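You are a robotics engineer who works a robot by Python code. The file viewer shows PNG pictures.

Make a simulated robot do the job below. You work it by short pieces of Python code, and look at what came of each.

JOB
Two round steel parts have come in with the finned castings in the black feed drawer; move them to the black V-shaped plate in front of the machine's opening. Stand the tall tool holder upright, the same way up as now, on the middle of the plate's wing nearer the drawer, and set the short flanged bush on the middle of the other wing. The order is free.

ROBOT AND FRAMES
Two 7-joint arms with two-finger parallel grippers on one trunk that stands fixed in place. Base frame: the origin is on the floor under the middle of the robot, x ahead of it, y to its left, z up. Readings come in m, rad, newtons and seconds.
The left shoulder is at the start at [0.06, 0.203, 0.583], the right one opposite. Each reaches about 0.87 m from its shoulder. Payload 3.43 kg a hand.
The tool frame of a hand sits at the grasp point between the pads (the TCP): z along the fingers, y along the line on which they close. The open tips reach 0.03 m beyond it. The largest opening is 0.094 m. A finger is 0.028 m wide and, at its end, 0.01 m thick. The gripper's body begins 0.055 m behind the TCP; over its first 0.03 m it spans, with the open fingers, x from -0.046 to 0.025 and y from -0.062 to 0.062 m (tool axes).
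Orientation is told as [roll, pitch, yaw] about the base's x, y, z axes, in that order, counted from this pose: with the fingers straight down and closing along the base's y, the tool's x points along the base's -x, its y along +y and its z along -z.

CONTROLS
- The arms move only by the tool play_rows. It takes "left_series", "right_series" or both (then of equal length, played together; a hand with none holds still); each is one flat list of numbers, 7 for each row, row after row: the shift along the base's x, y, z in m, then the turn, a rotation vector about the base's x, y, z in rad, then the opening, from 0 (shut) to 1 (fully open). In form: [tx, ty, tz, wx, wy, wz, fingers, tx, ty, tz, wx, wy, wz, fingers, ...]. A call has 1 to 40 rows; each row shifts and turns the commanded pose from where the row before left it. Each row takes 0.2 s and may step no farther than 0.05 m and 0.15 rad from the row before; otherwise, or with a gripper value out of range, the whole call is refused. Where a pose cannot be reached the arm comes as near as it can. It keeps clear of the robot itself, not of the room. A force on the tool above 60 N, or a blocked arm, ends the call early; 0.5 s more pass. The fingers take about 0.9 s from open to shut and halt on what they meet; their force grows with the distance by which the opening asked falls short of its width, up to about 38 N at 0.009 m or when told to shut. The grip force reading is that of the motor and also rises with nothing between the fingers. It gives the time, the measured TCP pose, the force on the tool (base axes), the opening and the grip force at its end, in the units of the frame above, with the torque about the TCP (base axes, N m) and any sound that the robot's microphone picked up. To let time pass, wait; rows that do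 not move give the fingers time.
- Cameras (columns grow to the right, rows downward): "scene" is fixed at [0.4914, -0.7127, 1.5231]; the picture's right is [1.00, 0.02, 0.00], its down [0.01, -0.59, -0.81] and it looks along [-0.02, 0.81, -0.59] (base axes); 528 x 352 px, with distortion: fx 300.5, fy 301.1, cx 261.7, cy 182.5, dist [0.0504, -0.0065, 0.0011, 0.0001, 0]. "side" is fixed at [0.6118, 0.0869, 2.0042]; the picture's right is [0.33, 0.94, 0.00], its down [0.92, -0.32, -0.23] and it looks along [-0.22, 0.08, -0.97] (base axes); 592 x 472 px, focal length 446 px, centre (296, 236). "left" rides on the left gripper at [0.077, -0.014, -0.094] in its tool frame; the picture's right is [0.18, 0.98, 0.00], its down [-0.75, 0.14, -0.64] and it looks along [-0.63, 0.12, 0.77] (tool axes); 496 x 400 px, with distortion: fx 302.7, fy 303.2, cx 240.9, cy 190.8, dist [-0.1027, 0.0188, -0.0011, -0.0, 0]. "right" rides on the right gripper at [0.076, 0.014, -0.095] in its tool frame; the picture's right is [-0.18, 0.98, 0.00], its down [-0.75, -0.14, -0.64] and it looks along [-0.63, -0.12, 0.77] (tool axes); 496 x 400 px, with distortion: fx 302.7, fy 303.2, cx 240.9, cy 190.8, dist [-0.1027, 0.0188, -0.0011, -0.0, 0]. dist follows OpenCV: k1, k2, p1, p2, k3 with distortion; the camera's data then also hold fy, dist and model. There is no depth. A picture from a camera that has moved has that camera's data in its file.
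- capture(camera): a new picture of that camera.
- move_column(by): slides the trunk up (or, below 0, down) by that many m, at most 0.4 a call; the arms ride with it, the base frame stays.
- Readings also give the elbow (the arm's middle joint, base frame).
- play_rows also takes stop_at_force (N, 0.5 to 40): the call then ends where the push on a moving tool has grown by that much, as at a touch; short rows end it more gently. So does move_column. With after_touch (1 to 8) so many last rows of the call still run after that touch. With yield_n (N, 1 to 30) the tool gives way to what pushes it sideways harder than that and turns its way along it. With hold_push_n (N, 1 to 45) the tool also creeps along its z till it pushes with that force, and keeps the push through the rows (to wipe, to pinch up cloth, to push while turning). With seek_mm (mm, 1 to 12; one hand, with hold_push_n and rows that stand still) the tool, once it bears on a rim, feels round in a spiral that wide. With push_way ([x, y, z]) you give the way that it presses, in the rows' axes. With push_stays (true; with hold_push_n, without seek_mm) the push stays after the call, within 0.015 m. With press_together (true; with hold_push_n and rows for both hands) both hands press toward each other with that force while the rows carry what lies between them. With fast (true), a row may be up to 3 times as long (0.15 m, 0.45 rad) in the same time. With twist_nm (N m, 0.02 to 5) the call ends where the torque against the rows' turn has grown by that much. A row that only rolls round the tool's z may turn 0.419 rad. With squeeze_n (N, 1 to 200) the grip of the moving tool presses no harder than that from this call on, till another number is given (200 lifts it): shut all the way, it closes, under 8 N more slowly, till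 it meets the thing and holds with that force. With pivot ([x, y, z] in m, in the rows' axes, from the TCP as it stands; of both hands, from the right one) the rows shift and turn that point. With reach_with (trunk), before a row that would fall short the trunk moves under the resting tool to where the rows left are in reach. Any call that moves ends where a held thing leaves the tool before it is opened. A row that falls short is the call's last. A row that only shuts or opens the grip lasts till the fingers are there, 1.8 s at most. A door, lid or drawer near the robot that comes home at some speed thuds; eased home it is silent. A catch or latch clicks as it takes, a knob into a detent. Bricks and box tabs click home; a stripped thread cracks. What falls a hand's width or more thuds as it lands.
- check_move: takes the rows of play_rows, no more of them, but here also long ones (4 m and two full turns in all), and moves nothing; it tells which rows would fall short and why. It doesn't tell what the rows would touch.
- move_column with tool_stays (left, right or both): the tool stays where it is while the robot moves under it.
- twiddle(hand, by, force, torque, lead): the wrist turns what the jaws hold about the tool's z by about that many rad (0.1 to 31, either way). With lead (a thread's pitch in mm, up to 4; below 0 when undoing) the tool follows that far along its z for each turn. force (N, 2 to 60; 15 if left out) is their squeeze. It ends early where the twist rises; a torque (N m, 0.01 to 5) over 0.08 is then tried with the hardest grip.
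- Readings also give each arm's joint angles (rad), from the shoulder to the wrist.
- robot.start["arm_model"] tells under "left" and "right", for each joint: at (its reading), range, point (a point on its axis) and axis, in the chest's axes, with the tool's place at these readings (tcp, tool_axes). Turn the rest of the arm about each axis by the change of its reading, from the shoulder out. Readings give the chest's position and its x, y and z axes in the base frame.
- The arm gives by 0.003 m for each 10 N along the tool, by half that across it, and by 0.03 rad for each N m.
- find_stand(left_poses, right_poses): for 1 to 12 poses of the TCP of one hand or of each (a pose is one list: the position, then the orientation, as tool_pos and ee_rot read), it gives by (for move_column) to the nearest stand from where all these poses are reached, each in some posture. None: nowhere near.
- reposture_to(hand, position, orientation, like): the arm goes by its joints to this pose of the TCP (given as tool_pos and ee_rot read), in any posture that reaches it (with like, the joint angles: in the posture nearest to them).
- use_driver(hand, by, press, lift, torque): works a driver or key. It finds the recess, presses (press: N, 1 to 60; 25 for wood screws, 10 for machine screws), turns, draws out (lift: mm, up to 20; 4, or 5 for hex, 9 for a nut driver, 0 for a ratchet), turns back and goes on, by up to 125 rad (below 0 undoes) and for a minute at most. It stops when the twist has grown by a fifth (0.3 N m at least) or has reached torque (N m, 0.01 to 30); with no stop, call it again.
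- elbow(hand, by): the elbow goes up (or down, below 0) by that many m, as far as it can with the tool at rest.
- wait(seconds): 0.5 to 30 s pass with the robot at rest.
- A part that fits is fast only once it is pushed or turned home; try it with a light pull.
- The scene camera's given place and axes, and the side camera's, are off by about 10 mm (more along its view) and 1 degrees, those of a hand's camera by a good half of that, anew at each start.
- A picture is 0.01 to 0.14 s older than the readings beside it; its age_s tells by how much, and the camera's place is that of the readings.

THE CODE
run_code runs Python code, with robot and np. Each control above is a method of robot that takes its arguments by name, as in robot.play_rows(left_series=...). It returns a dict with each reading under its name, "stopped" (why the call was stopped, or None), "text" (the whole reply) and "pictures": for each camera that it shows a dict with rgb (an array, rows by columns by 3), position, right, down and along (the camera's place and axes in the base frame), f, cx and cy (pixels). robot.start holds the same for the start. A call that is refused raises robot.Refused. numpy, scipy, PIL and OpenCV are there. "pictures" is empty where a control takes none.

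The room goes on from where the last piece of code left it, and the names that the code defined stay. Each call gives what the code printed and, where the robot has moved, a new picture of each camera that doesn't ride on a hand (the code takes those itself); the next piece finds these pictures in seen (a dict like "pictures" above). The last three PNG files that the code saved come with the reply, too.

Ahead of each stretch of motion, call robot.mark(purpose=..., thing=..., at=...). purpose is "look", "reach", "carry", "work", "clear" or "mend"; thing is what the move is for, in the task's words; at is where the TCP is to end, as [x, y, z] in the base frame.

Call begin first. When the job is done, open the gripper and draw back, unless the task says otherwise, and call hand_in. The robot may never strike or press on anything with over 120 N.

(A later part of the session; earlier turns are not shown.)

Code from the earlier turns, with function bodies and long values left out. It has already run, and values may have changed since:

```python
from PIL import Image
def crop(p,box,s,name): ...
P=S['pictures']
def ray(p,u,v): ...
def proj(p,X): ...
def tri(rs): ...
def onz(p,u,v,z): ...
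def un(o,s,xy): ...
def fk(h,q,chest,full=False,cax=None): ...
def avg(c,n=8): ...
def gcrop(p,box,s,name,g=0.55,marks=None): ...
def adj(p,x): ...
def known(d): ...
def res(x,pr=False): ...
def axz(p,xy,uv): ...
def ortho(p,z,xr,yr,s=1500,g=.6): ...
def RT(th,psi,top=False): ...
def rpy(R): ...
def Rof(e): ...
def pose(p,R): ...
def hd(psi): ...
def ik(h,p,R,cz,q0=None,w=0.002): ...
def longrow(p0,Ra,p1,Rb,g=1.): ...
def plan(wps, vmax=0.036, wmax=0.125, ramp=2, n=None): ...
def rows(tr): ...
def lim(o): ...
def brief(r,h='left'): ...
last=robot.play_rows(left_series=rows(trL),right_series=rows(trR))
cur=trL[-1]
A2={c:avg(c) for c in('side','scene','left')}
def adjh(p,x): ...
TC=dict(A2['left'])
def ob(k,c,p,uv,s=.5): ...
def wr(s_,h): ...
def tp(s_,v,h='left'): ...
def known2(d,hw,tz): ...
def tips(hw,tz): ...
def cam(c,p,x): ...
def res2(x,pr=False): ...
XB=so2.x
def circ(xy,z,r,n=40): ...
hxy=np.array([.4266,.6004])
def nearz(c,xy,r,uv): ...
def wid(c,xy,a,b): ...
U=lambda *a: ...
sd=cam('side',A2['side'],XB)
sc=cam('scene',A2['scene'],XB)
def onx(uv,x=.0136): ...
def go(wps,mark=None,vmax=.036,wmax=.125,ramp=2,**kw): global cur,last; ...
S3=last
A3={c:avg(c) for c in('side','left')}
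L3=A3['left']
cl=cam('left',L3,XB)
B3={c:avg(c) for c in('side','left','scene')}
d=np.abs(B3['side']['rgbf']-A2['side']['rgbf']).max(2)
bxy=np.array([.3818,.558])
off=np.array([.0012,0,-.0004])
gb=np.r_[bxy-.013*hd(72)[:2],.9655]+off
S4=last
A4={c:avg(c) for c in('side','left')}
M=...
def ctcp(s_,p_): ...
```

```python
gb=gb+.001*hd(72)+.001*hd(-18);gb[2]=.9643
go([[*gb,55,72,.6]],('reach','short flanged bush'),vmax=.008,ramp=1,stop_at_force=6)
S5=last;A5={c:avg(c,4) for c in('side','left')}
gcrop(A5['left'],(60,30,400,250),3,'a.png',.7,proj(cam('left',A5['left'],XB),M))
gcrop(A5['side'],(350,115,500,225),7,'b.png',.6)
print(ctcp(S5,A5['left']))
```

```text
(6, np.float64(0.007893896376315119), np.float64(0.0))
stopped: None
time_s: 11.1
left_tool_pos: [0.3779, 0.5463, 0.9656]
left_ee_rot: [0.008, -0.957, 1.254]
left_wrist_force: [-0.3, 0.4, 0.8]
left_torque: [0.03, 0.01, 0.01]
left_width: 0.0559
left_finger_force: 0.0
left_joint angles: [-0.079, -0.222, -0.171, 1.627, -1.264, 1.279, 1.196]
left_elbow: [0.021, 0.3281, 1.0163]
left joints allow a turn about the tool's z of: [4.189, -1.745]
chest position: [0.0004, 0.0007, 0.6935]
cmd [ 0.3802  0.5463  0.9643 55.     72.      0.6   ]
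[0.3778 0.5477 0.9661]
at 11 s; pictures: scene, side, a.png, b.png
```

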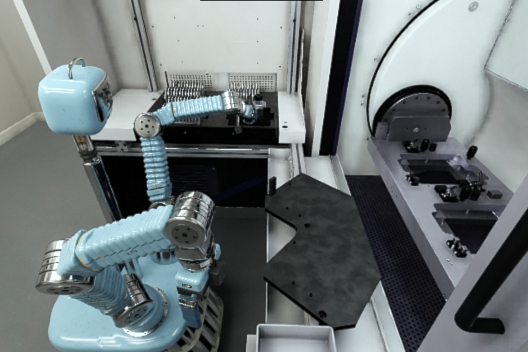

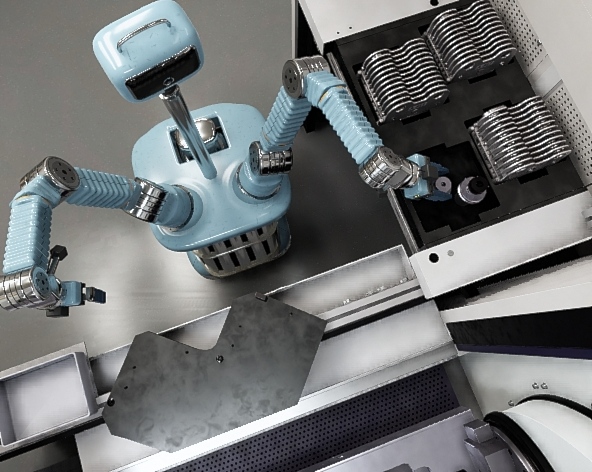

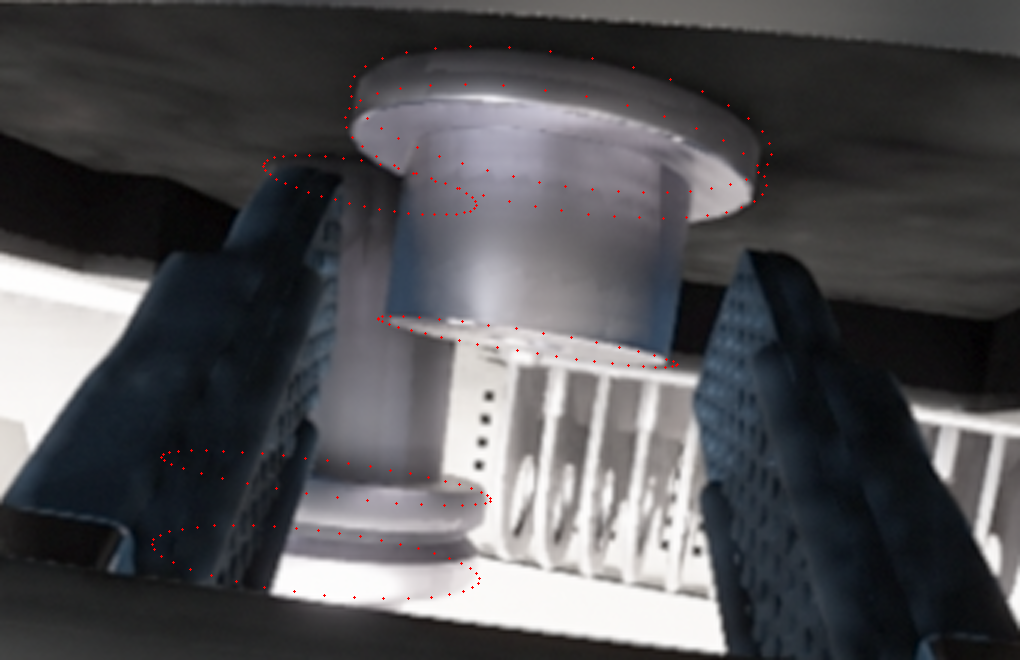

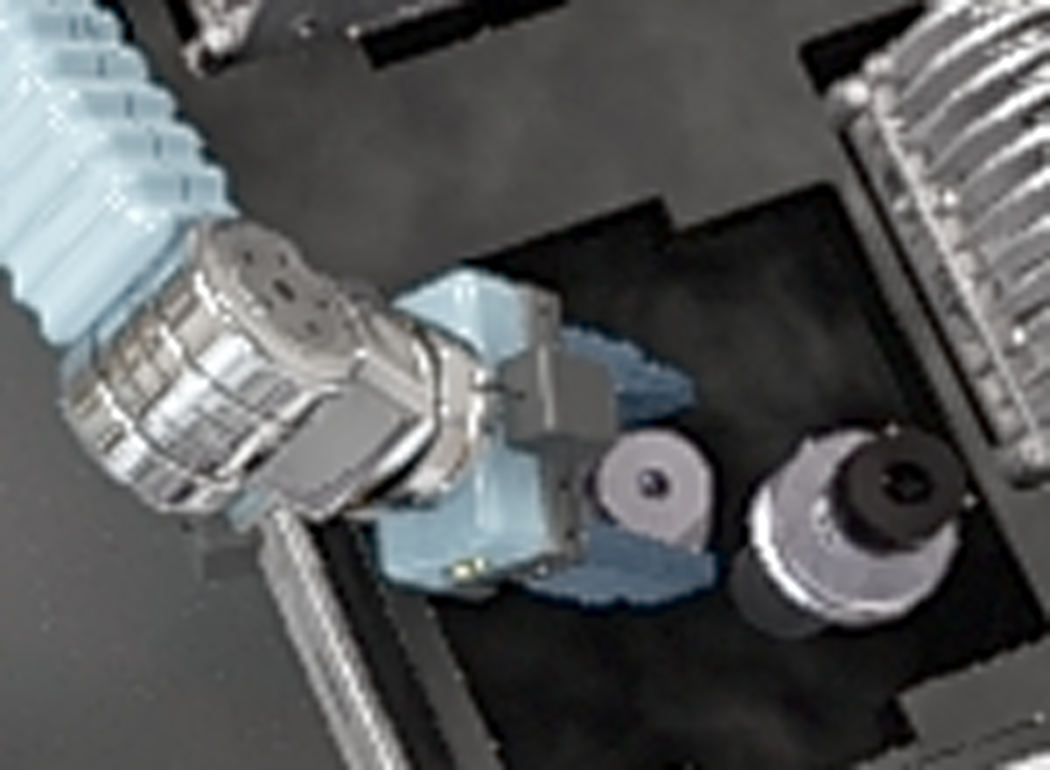

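```python
last=robot.play_rows(left_series=[0,0,0,0,0,0,0]);cur=cur.copy();cur[5]=0;brief(last)
S6=last;A6={c:avg(c,4) for c in('left',)}
gcrop(A6['left'],(60,30,400,250),3,'a.png',.7)
```

```text
stopped: None
time_s: 12.1
left_tool_pos: [0.3781, 0.5458, 0.9664]
left_ee_rot: [0.002, -0.959, 1.257]
left_wrist_force: [0.7, 0.4, 2.1]
left_mean force: [0.32, 0.13, 1.12]
left_torque: [0.01, 0.06, -0.04]
left_width: 0.0393
left_finger_force: 37.7
left_joint angles: [-0.079, -0.223, -0.169, 1.628, -1.265, 1.278, 1.197]
left_elbow: [0.0211, 0.3283, 1.012]
left joints allow a turn about the tool's z of: [4.189, -1.745]
chest position: [0.0004, 0.0006, 0.6936]
at 12 s; pictures: scene, side, a.png
```

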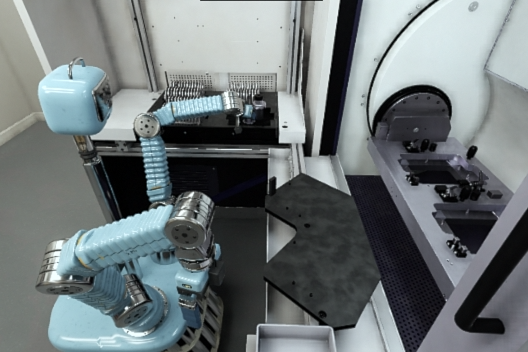

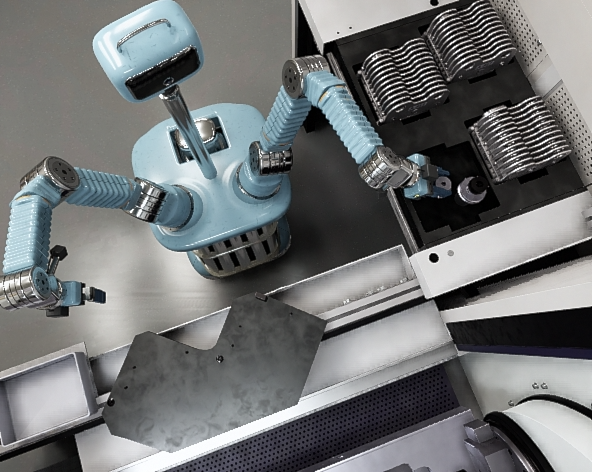

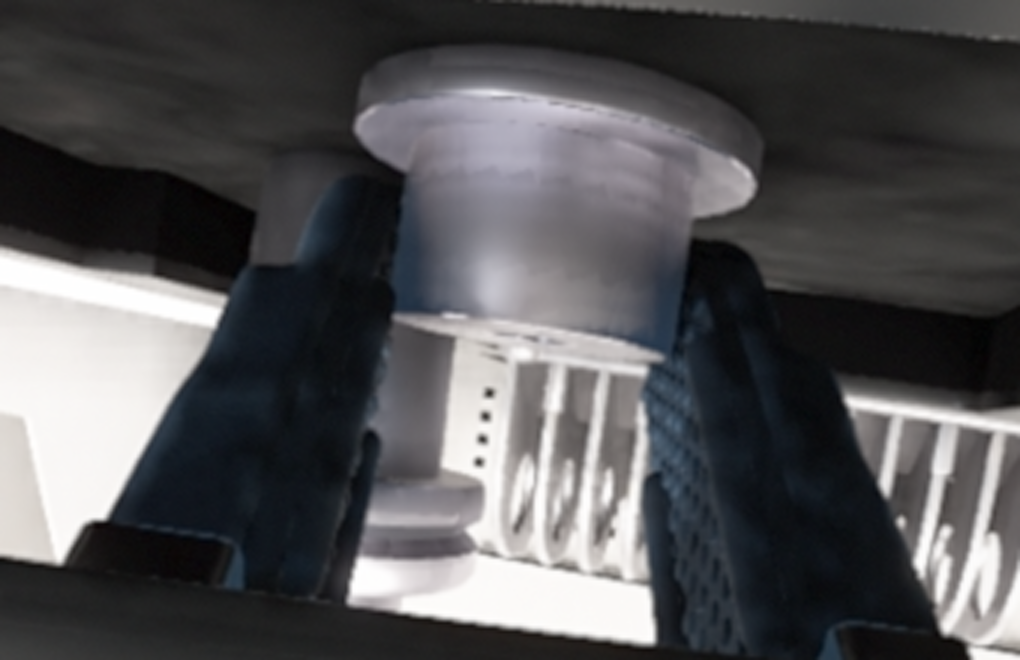

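```python
tb=np.array([.616,-.243]);pb=np.r_[tb-.013*hd(-39)[:2],.951]
go([[.372,.526,1.005,55,71,0],[.385,.47,1.035,55,61,0],[.45,.35,1.04,55,38,0],[.52,.19,1.04,55,9,0],[.565,0,1.032,55,-19,0],[.588,-.13,1.003,55,-32,0],[*pb[:2],.966,55,-39,0]],('carry','short flanged bush',pb),vmax=.036,ramp=3)
S7=last;A7={c:avg(c) for c in('left','side','scene')}
gcrop(A7['left'],(60,0,496,250),3,'a.png',.7)
gcrop(A7['side'],(90,270,340,460),4,'b.png',.7,proj(sd,[[*tb,.914]]))
gcrop(A7['scene'],(220,160,400,340),5,'c.png',.7,proj(sc,[[*tb,.914]]))
```

```text
(28, np.float64(0.03601057523225753), np.float64(0.10728014598373405))
stopped: None
time_s: 19.0
left_tool_pos: [0.6057, -0.2363, 0.969]
left_ee_rot: [-0.006, -0.958, -0.673]
left_wrist_force: [-0.4, -0.2, -3.5]
left_torque: [0.03, 0.03, 0.03]
left_width: 0.0393
left_finger_force: 38.0
left_joint angles: [-0.742, 0.97, 0.367, 0.443, -0.681, 1.066, 0.152]
left_elbow: [0.2713, 0.0587, 0.9238]
left joints allow a turn about the tool's z of: [3.142, -2.967]
chest position: [0.0021, -0.001, 0.6935]
cmd [  0.6059  -0.2348   0.966   55.     -39.       0.    ]
at 19 s; pictures: scene, side, a.png, b.png, c.png
```

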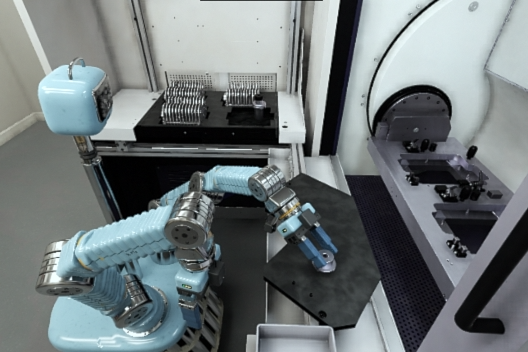

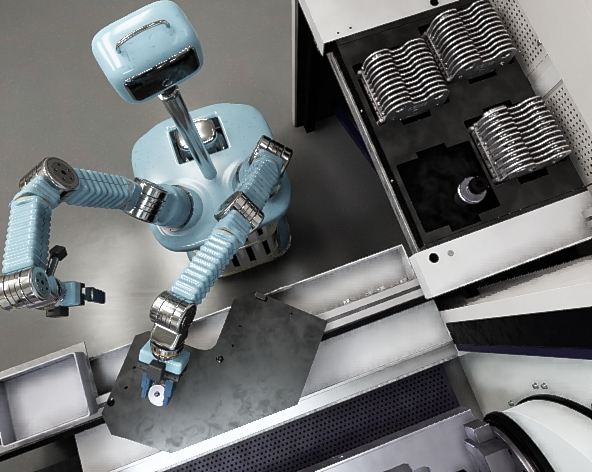

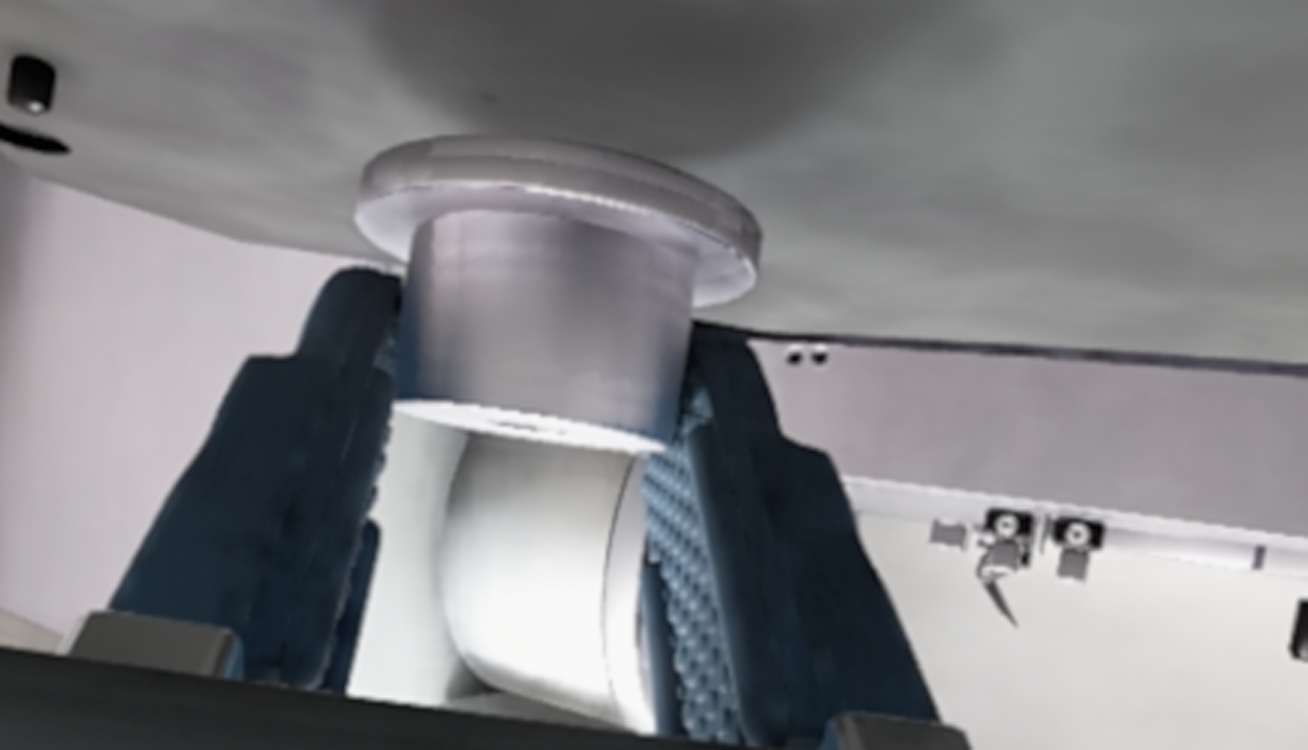

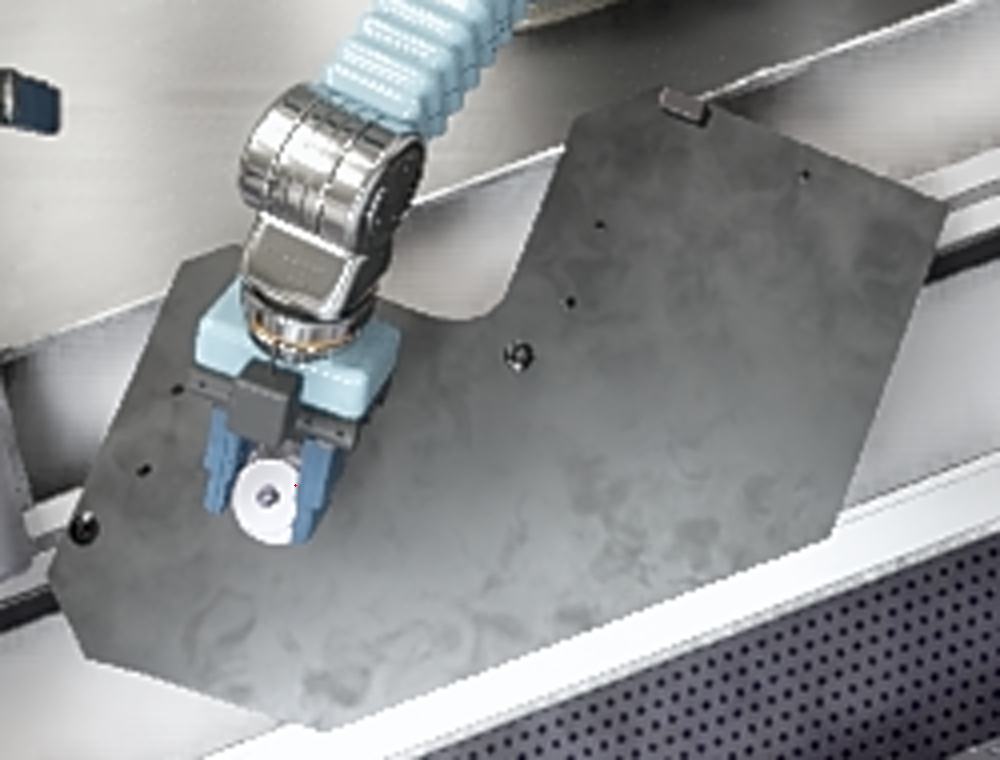

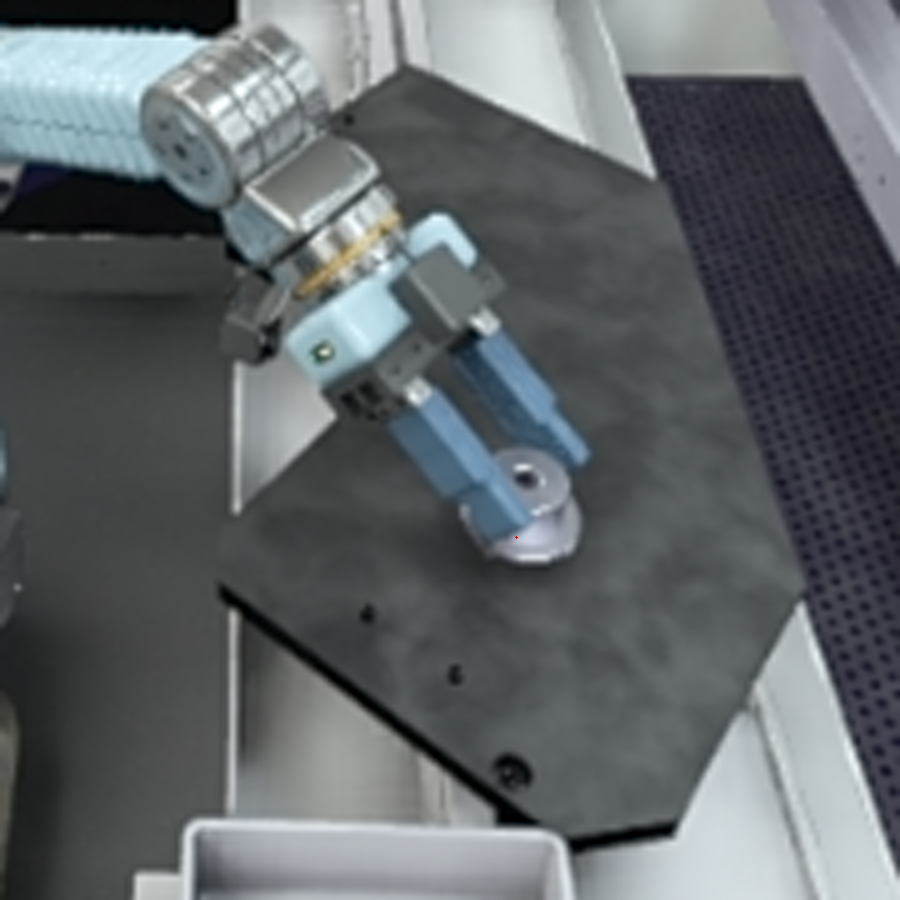

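```python
cl=cam('left',A7['left'],XB)
print(axz(cl,(.5966,-.365),un((60,0),3,(28,139)))[0],axz(cl,(.577,-.322),un((60,0),3,(33,62)))[0])
print(tri([ray(sd,*un((90,270),4,(267,495))),ray(sc,*un((220,160),5,(526,476)))]))
go([[*pb[:2],.944,55,-39,0]],('carry','short flanged bush',pb),vmax=.0025,ramp=0,stop_at_force=4)
p=avg('left',3);gcrop(p,(60,0,496,250),3,'a.png',.7);print(ctcp(last,p))
```

```text
[ 0.6003 -0.3633  0.9139] [ 0.5798 -0.3208  0.9148]
(array([ 0.6147, -0.2452,  0.9614]), [np.float64(7.501234586972364e-05), np.float64(7.501234586956029e-05)])
(9, np.float64(0.0024444444444444713), np.float64(0.0))
stopped: stopped in row 9 (left hand): the force on the tool changed by as much as was asked; the commanded pose now lies on the row's line, as far along as the tool got
time_s: 21.2
left_tool_pos: [0.6045, -0.2346, 0.9521]
left_ee_rot: [-0.001, -0.958, -0.677]
left_wrist_force: [0.7, -0.3, -1.9]
left_torque: [0.06, 0.01, -0.02]
left_width: 0.0393
left_finger_force: 37.7
left_joint angles: [-0.707, 0.899, 0.351, 0.639, -0.688, 0.962, 0.222]
left_elbow: [0.2743, 0.0785, 0.9392]
left joints allow a turn about the tool's z of: [3.316, -2.967]
chest position: [0.0019, -0.0009, 0.6935]
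stopped in row 9 (left hand): the force on the tool changed by as much as was asked; the commanded pose now lies on the row's line, as far along as the tool got
cmd [  0.6059  -0.2348   0.944   55.     -39.       0.    ]
[ 0.6055 -0.2355  0.9536]
at 21 s; pictures: scene, side, a.png
```

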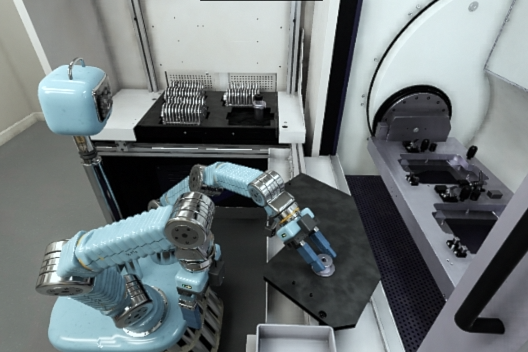

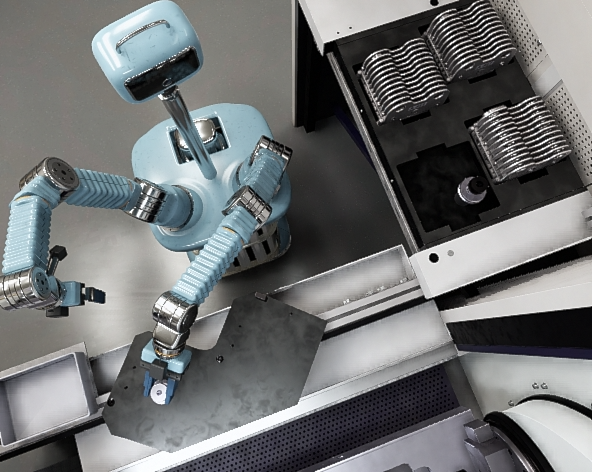

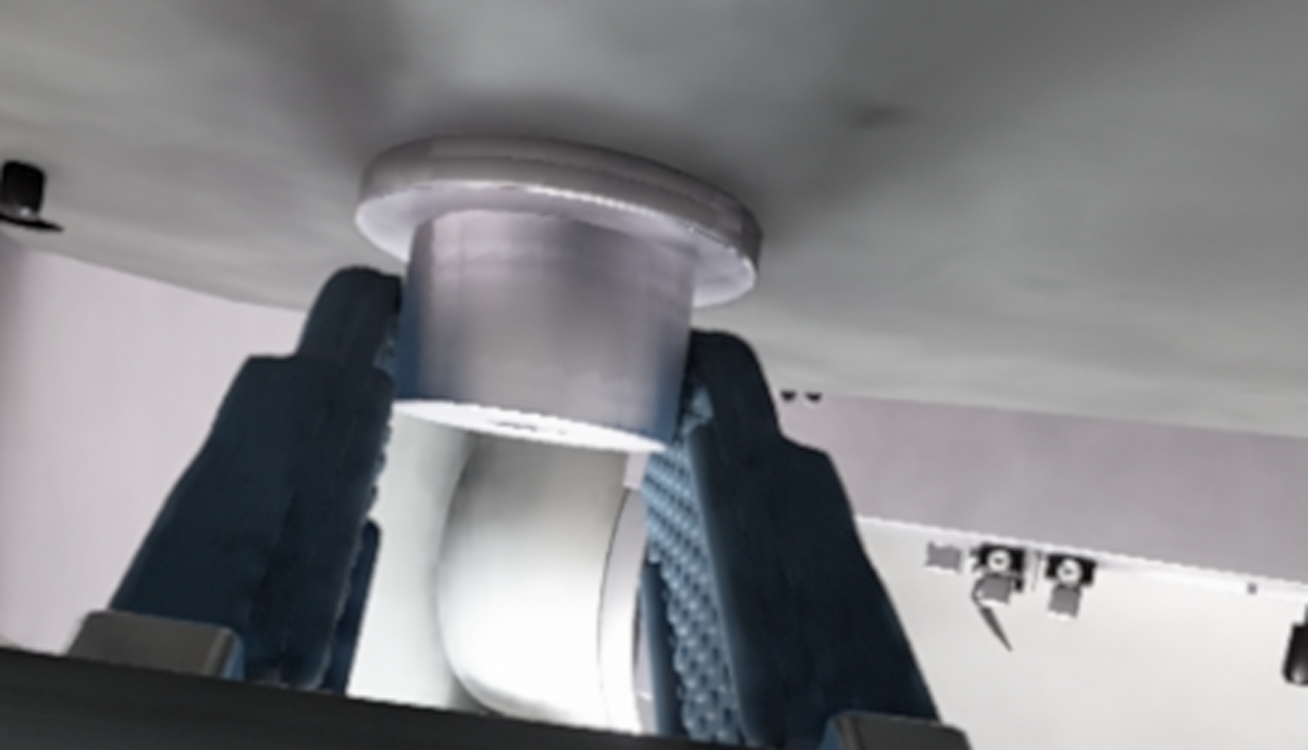

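```python
cur=cur.copy();cur[2]=.951
robot.mark(purpose='clear',thing='short flanged bush',at=[.578,-.212,.995])
last=robot.play_rows(left_series=[0,0,0,0,0,0,.66]);cur[5]=.66;brief(last)
assert last['left_width']>.055
go([[.578,-.212,.995,55,-39,.66]],vmax=.022,ramp=1)
p8=avg('left',3);gcrop(p8,(60,0,496,250),2,'c.png',.7)
sdn=avg('side',3)
print('holder change',np.abs(sdn['rgbf'][170:210,455:495]-A7['side']['rgbf'][170:210,455:495]).mean())
gh=np.r_[hxy-.008*hd(52)[:2],1.033]
go([[.555,-.10,1.028,55,-29,.66],[.505,.12,1.048,55,-2,.66],[.42,.35,1.055,55,30,.66],[.385,.48,1.056,55,47,.66],[*(gh-.055*hd(52)+[0,0,.02]),55,52,.66]],('reach','tall tool holder',gh),vmax=.042,ramp=2)
S9=last;A9={c:avg(c) for c in('left','side','scene')}
M=np.vstack([circ(hxy,.929,.02),circ(hxy,.984,.031),circ(hxy,1.0,.031),circ(hxy,1.018,.019),circ(hxy,1.035,.019)])
gcrop(A9['left'],(60,0,400,250),3,'a.png',.7,proj(cam('left',A9['left'],XB),M))
gcrop(A9['side'],(370,130,520,240),7,'b.png',.6,proj(sd,[[*hxy,1.035]]));print(ctcp(S9,A9['left']))
```

```text
stopped: None
time_s: 22.2
left_tool_pos: [0.6063, -0.2351, 0.9528]
left_ee_rot: [-0.001, -0.958, -0.677]
left_wrist_force: [-0.9, -0.6, 0.2]
left_mean force: [0.11, 0.12, -0.92]
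left_torque: [0.01, -0.02, 0.02]
left_width: 0.0624
left_finger_force: 0.0
left_joint angles: [-0.709, 0.908, 0.353, 0.621, -0.686, 0.97, 0.215]
left_elbow: [0.2712, 0.0805, 0.9336]
left joints allow a turn about the tool's z of: [3.316, -2.967]
chest position: [0.0019, -0.0009, 0.6936]
(4, np.float64(0.018958866453733063), np.float64(0.0))
stopped: None
time_s: 23.5
left_tool_pos: [0.5764, -0.2132, 0.9954]
left_ee_rot: [-0.001, -0.955, -0.674]
left_wrist_force: [-0.3, -0.2, 0.2]
left_torque: [-0.02, 0.02, -0.03]
left_width: 0.0624
left_finger_force: 0.2
left_joint angles: [-0.728, 0.812, 0.356, 0.649, -0.672, 1.045, 0.215]
left_elbow: [0.2539, 0.095, 0.9583]
left joints allow a turn about the tool's z of: [3.316, -2.967]
chest position: [0.0018, -0.0008, 0.6936]
cmd [  0.578  -0.212   0.995  55.    -39.      0.66 ]
holder change 0.41548611111111106
(21, np.float64(0.04260921183851745), np.float64(0.09992355095182207))
stopped: None
time_s: 28.2
left_tool_pos: [0.3889, 0.553, 1.0549]
left_ee_rot: [-0.004, -0.957, 0.912]
left_wrist_force: [0.3, -0.4, 0.2]
left_torque: [0.02, 0.0, -0.01]
left_width: 0.0624
left_finger_force: 0.0
left_joint angles: [-0.206, -0.218, -0.26, 1.286, -1.011, 1.218, 0.634]
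left_elbow: [0.0235, 0.3411, 1.0102]
left joints allow a turn about the tool's z of: [3.665, -2.443]
chest position: [0.0004, 0.0002, 0.6938]
cmd [ 0.3878  0.5508  1.053  55.     52.      0.66  ]
[0.387 0.552 1.055]
at 28 s; pictures: scene, side, c.png, a.png, b.png
```

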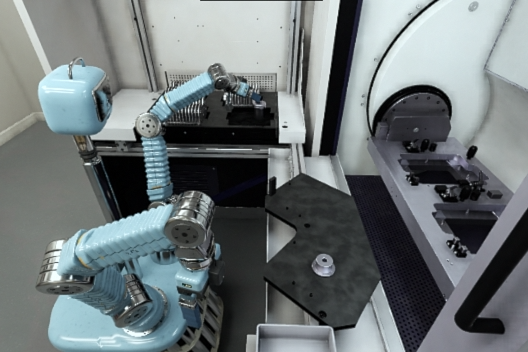

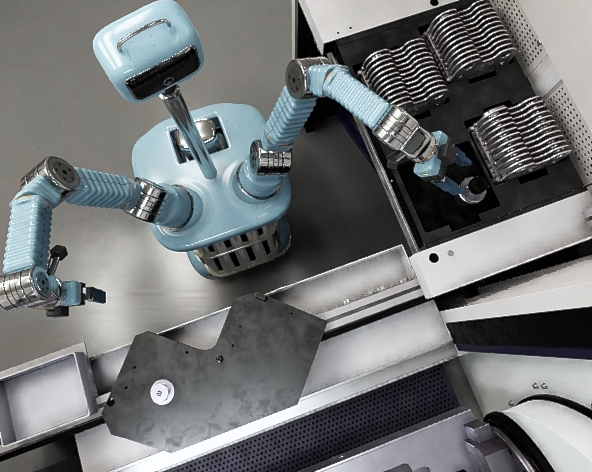

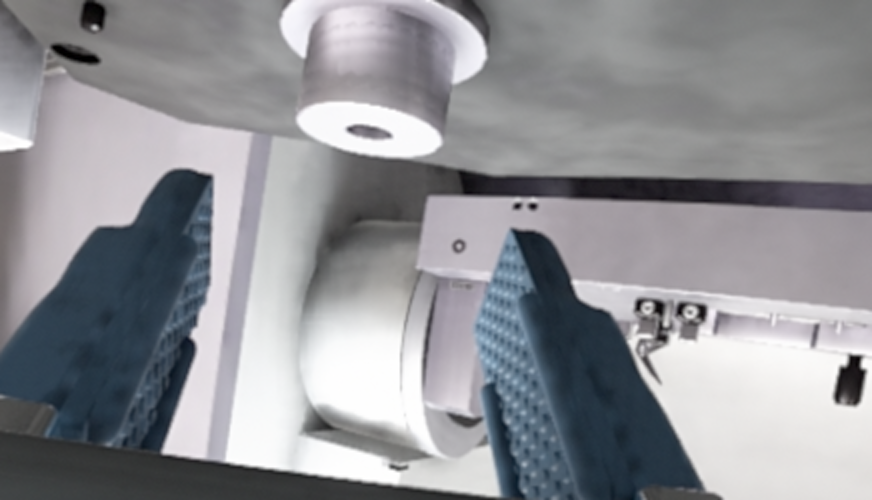

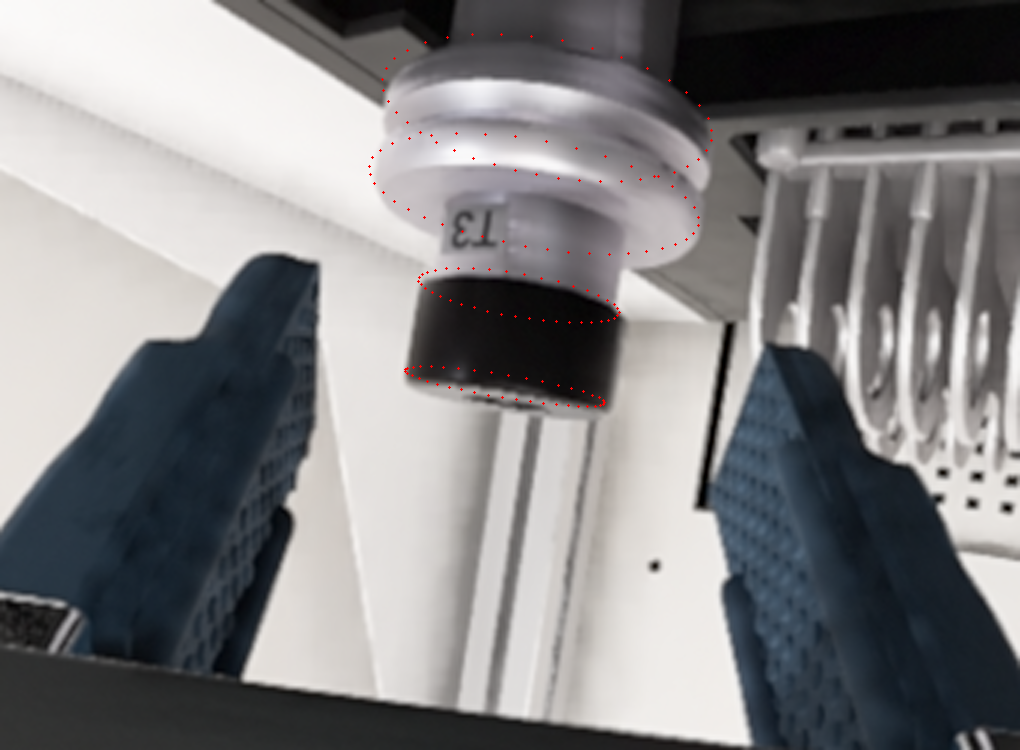

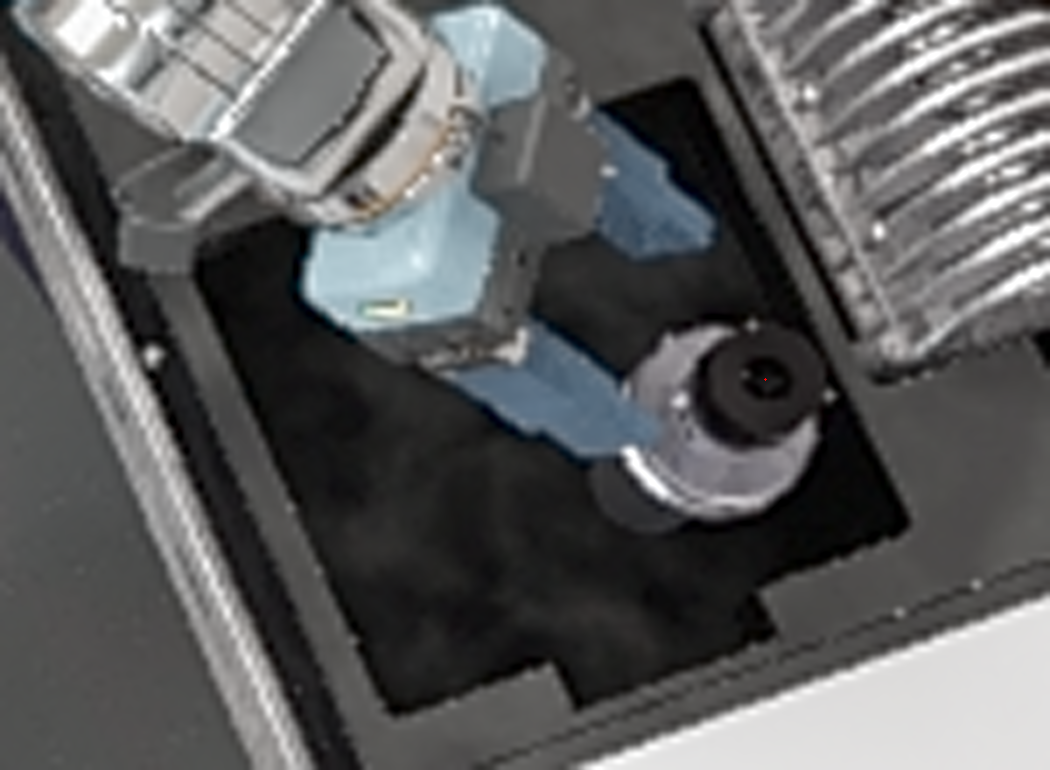

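```python
gh2=gh+[0,-.001,.0005]
go([[*gh2,55,52,.66]],('reach','tall tool holder'),vmax=.012,ramp=2)
S10=last;A10={c:avg(c,4) for c in('left','side')}
gcrop(A10['left'],(60,0,400,250),3,'a.png',.7,proj(cam('left',A10['left'],XB),M))
gcrop(A10['side'],(370,130,520,240),7,'b.png',.6,proj(sd,[[*hxy,1.035]]));print(ctcp(S10,A10['left']))
```

```text
(7, np.float64(0.011523139879569792), np.float64(0.0))
stopped: None
time_s: 30.1
left_tool_pos: [0.4205, 0.5937, 1.0349]
left_ee_rot: [-0.005, -0.96, 0.914]
left_wrist_force: [0.4, 0.0, -0.4]
left_torque: [-0.04, 0.01, 0.01]
left_width: 0.0624
left_finger_force: 0.0
left_joint angles: [-0.166, -0.106, -0.41, 1.199, -0.871, 1.072, 0.541]
left_elbow: [0.0604, 0.3324, 1.0131]
left joints allow a turn about the tool's z of: [3.491, -2.443]
chest position: [0.0005, 0.0003, 0.6938]
cmd [ 0.4217  0.5931  1.0335 55.     52.      0.66  ]
[0.4204 0.5939 1.0349]
at 30 s; pictures: scene, side, a.png, b.png
```

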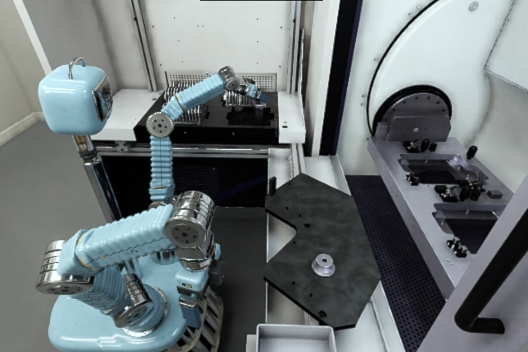

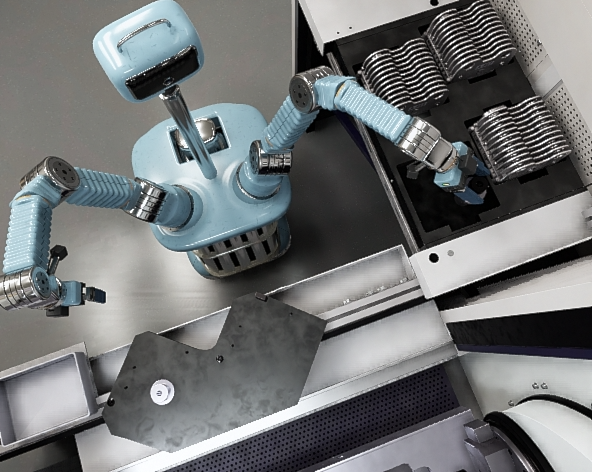

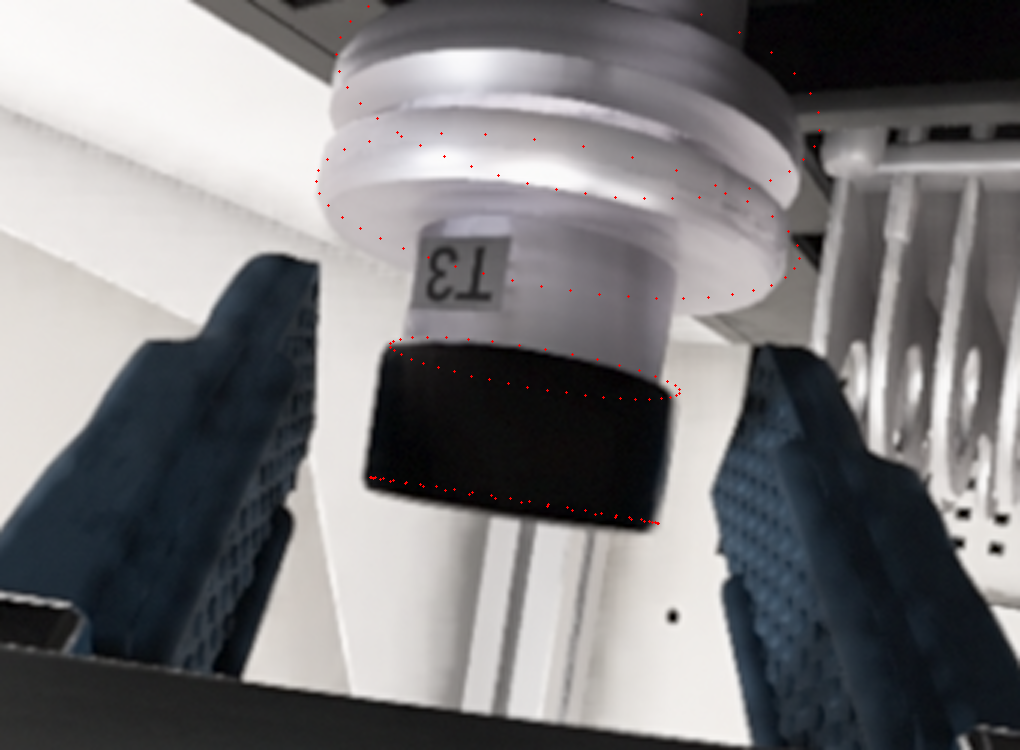

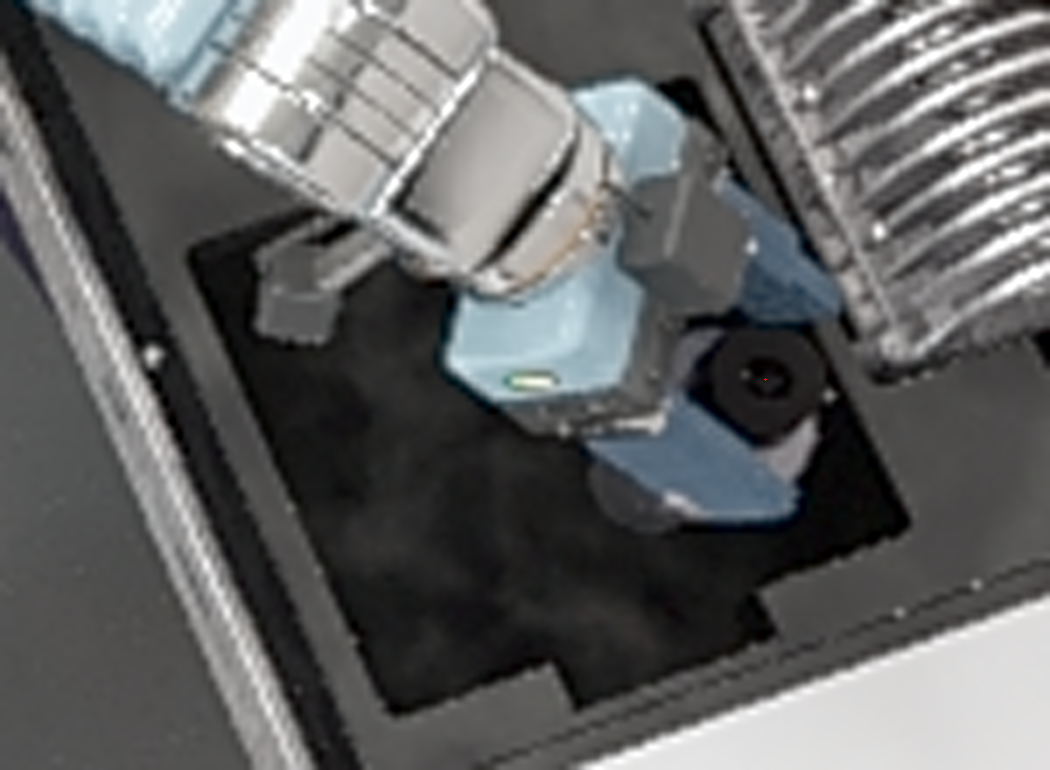

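```python
last=robot.play_rows(left_series=[0,0,0,0,0,0,0]);cur=cur.copy();cur[5]=0;brief(last)
S11=last;p11=avg('left',4);gcrop(p11,(60,0,400,250),3,'a.png',.7)
assert .033<last['left_width']<.042
th_=np.array([.612,.010]);ph=np.r_[th_-.008*hd(0)[:2],1.021]
go([[cur[0]-.002,cur[1]-.006,1.082,55,52,0]],('carry','tall tool holder',ph),vmax=.014,ramp=2)
S12=last;p12=avg('left',4);gcrop(p12,(60,0,400,250),3,'b.png',.7)
gcrop(avg('scene',4),(200,50,310,145),9,'c.png',.6)
```

```text
stopped: None
time_s: 31.2
left_tool_pos: [0.4216, 0.5955, 1.034]
left_ee_rot: [0.0, -0.96, 0.905]
left_wrist_force: [2.2, -0.9, 0.1]
left_mean force: [0.82, -0.59, 0.08]
left_torque: [0.01, -0.09, -0.03]
left_width: 0.0414
left_finger_force: 37.5
left_joint angles: [-0.166, -0.105, -0.412, 1.197, -0.866, 1.072, 0.534]
left_elbow: [0.0589, 0.3381, 1.0156]
left joints allow a turn about the tool's z of: [3.491, -2.443]
chest position: [0.0007, 0.0003, 0.6937]
(6, np.float64(0.012227658197709152), np.float64(0.0))
stopped: None
time_s: 33.7
left_tool_pos: [0.4184, 0.586, 1.0837]
left_ee_rot: [0.002, -0.96, 0.905]
left_wrist_force: [0.2, -0.9, -12.2]
left_torque: [-0.12, 0.07, 0.0]
left_width: 0.0414
left_finger_force: 37.8
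left_joint angles: [-0.182, -0.026, -0.393, 0.951, -0.813, 1.222, 0.426]
left_elbow: [0.0886, 0.328, 1.0133]
left joints allow a turn about the tool's z of: [3.316, -2.443]
chest position: [0.0016, 0.0016, 0.6936]
cmd [ 0.4197  0.5871  1.082  55.     52.      0.    ]
at 34 s; pictures: scene, side, a.png, b.png, c.png
```

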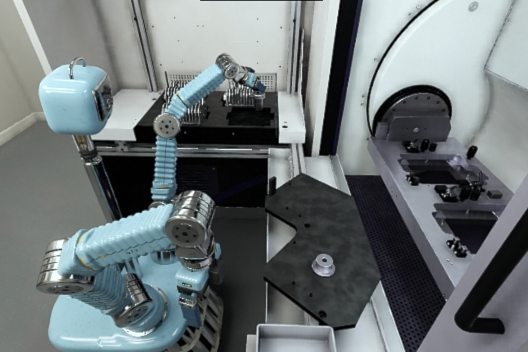

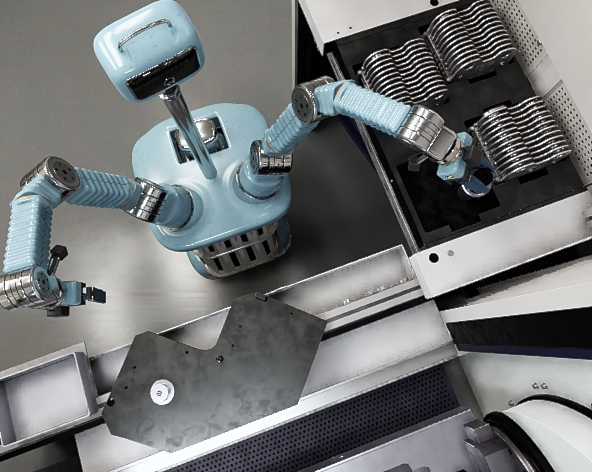

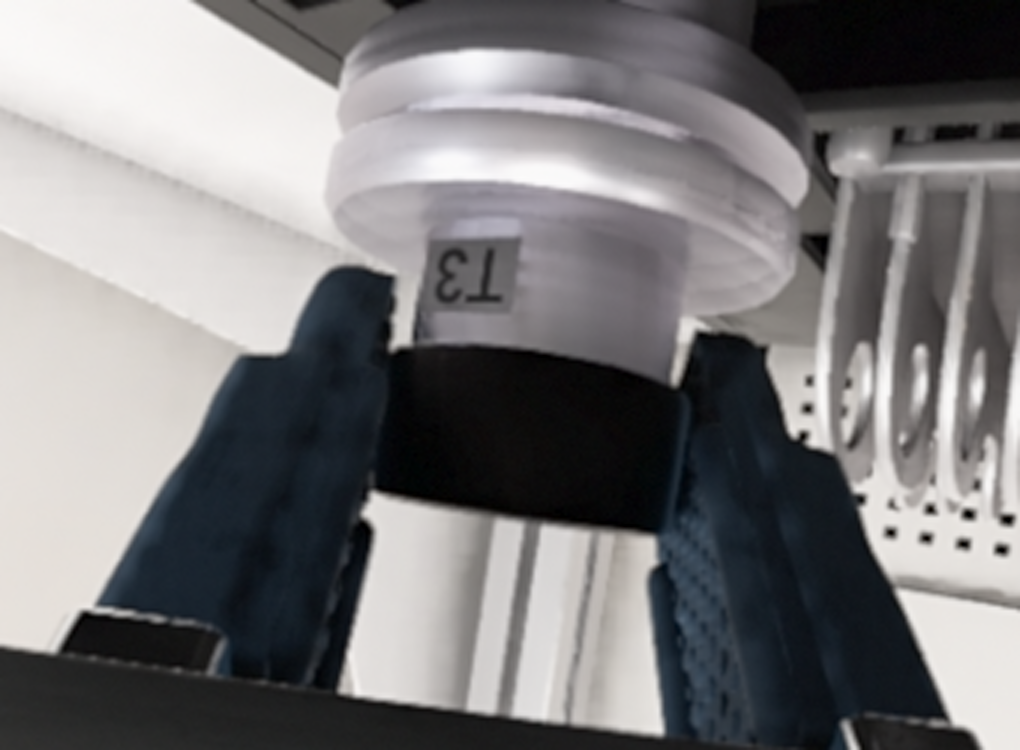

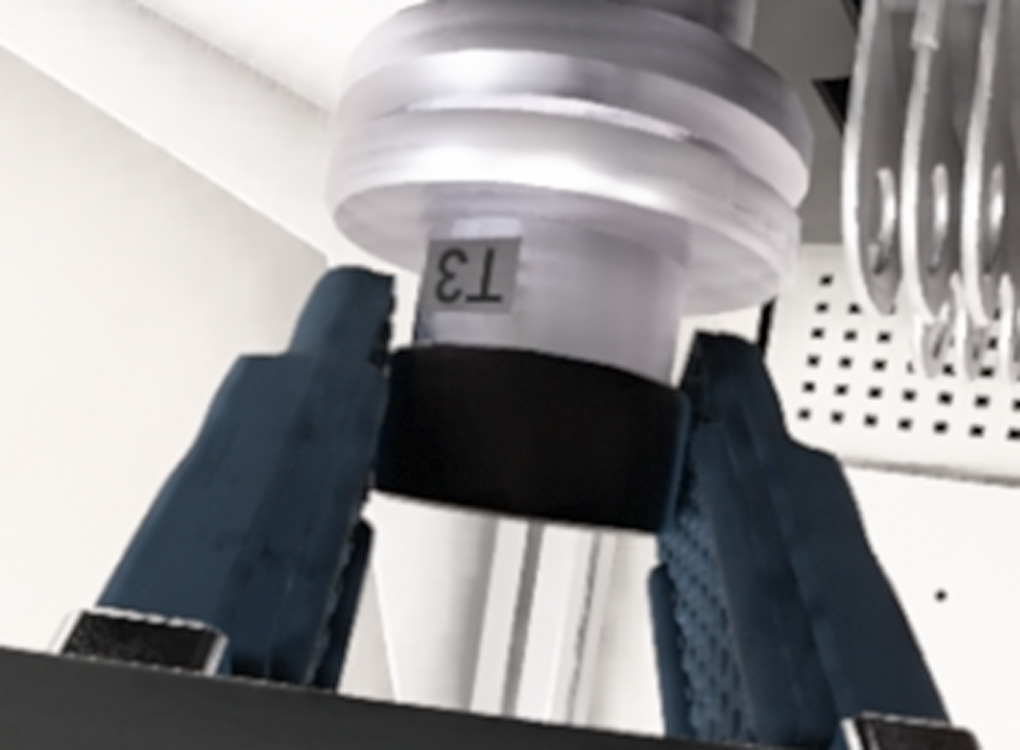

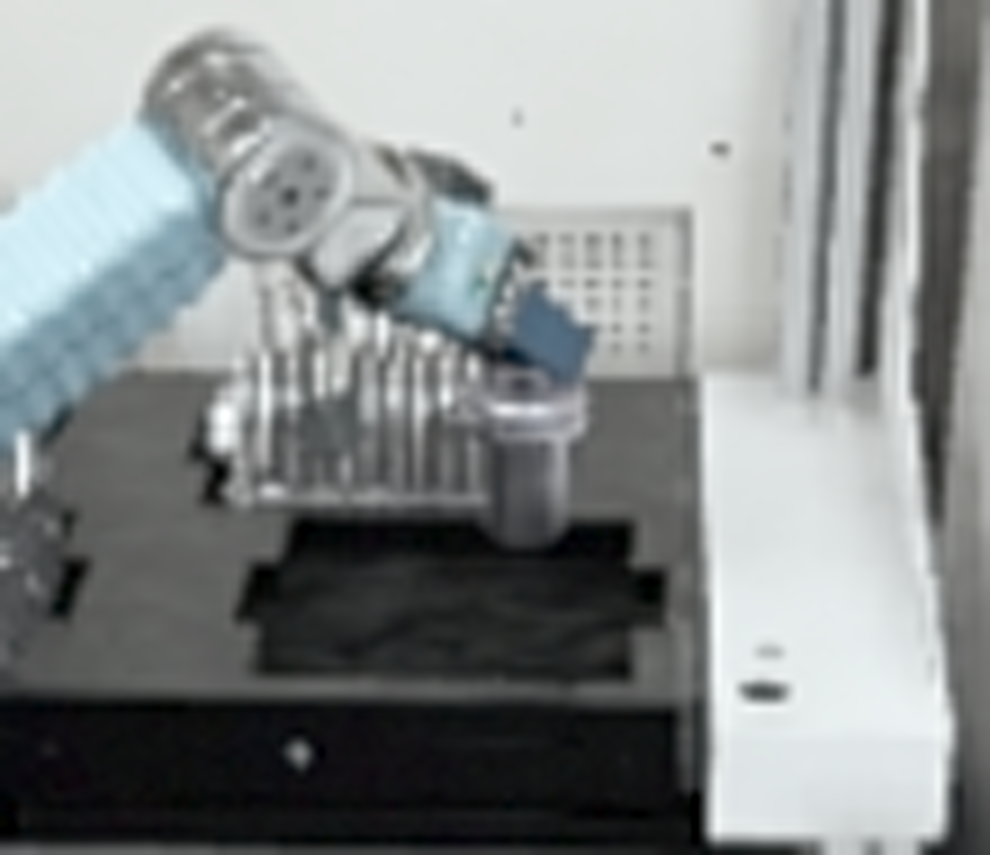

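```python
go([[.445,.46,1.084,55,39,0],[.52,.29,1.08,55,17,0],[.58,.13,1.06,55,4,0],[*ph[:2],1.033,55,0,0]],('carry','tall tool holder',ph),vmax=.032,ramp=4)
S13=last;A13={c:avg(c,4) for c in('left','side','scene')}
gcrop(A13['left'],(60,0,400,250),3,'a.png',.7)
gcrop(A13['side'],(90,250,350,460),4,'b.png',.7,proj(sd,[[*th_,1.035]]))
gcrop(A13['scene'],(220,110,400,300),5,'c.png',.7,proj(sc,circ(th_,.915,.02,12)))
```

```text
(24, np.float64(0.030944361927538414), np.float64(0.06822994930365285))
stopped: None
time_s: 39.6
left_tool_pos: [0.6041, 0.0093, 1.0333]
left_ee_rot: [0.009, -0.958, -0.009]
left_wrist_force: [-0.8, 0.1, -12.6]
left_torque: [0.02, 0.14, -0.01]
left_width: 0.0414
left_finger_force: 37.8
left_joint angles: [-0.726, 0.499, 0.021, 0.927, -0.874, 1.173, 0.677]
left_elbow: [0.2049, 0.177, 1.007]
left joints allow a turn about the tool's z of: [3.665, -2.443]
chest position: [0.0023, -0.001, 0.6939]
cmd [ 0.604  0.01   1.033 55.    -0.     0.   ]
at 40 s; pictures: scene, side, a.png, b.png, c.png
```

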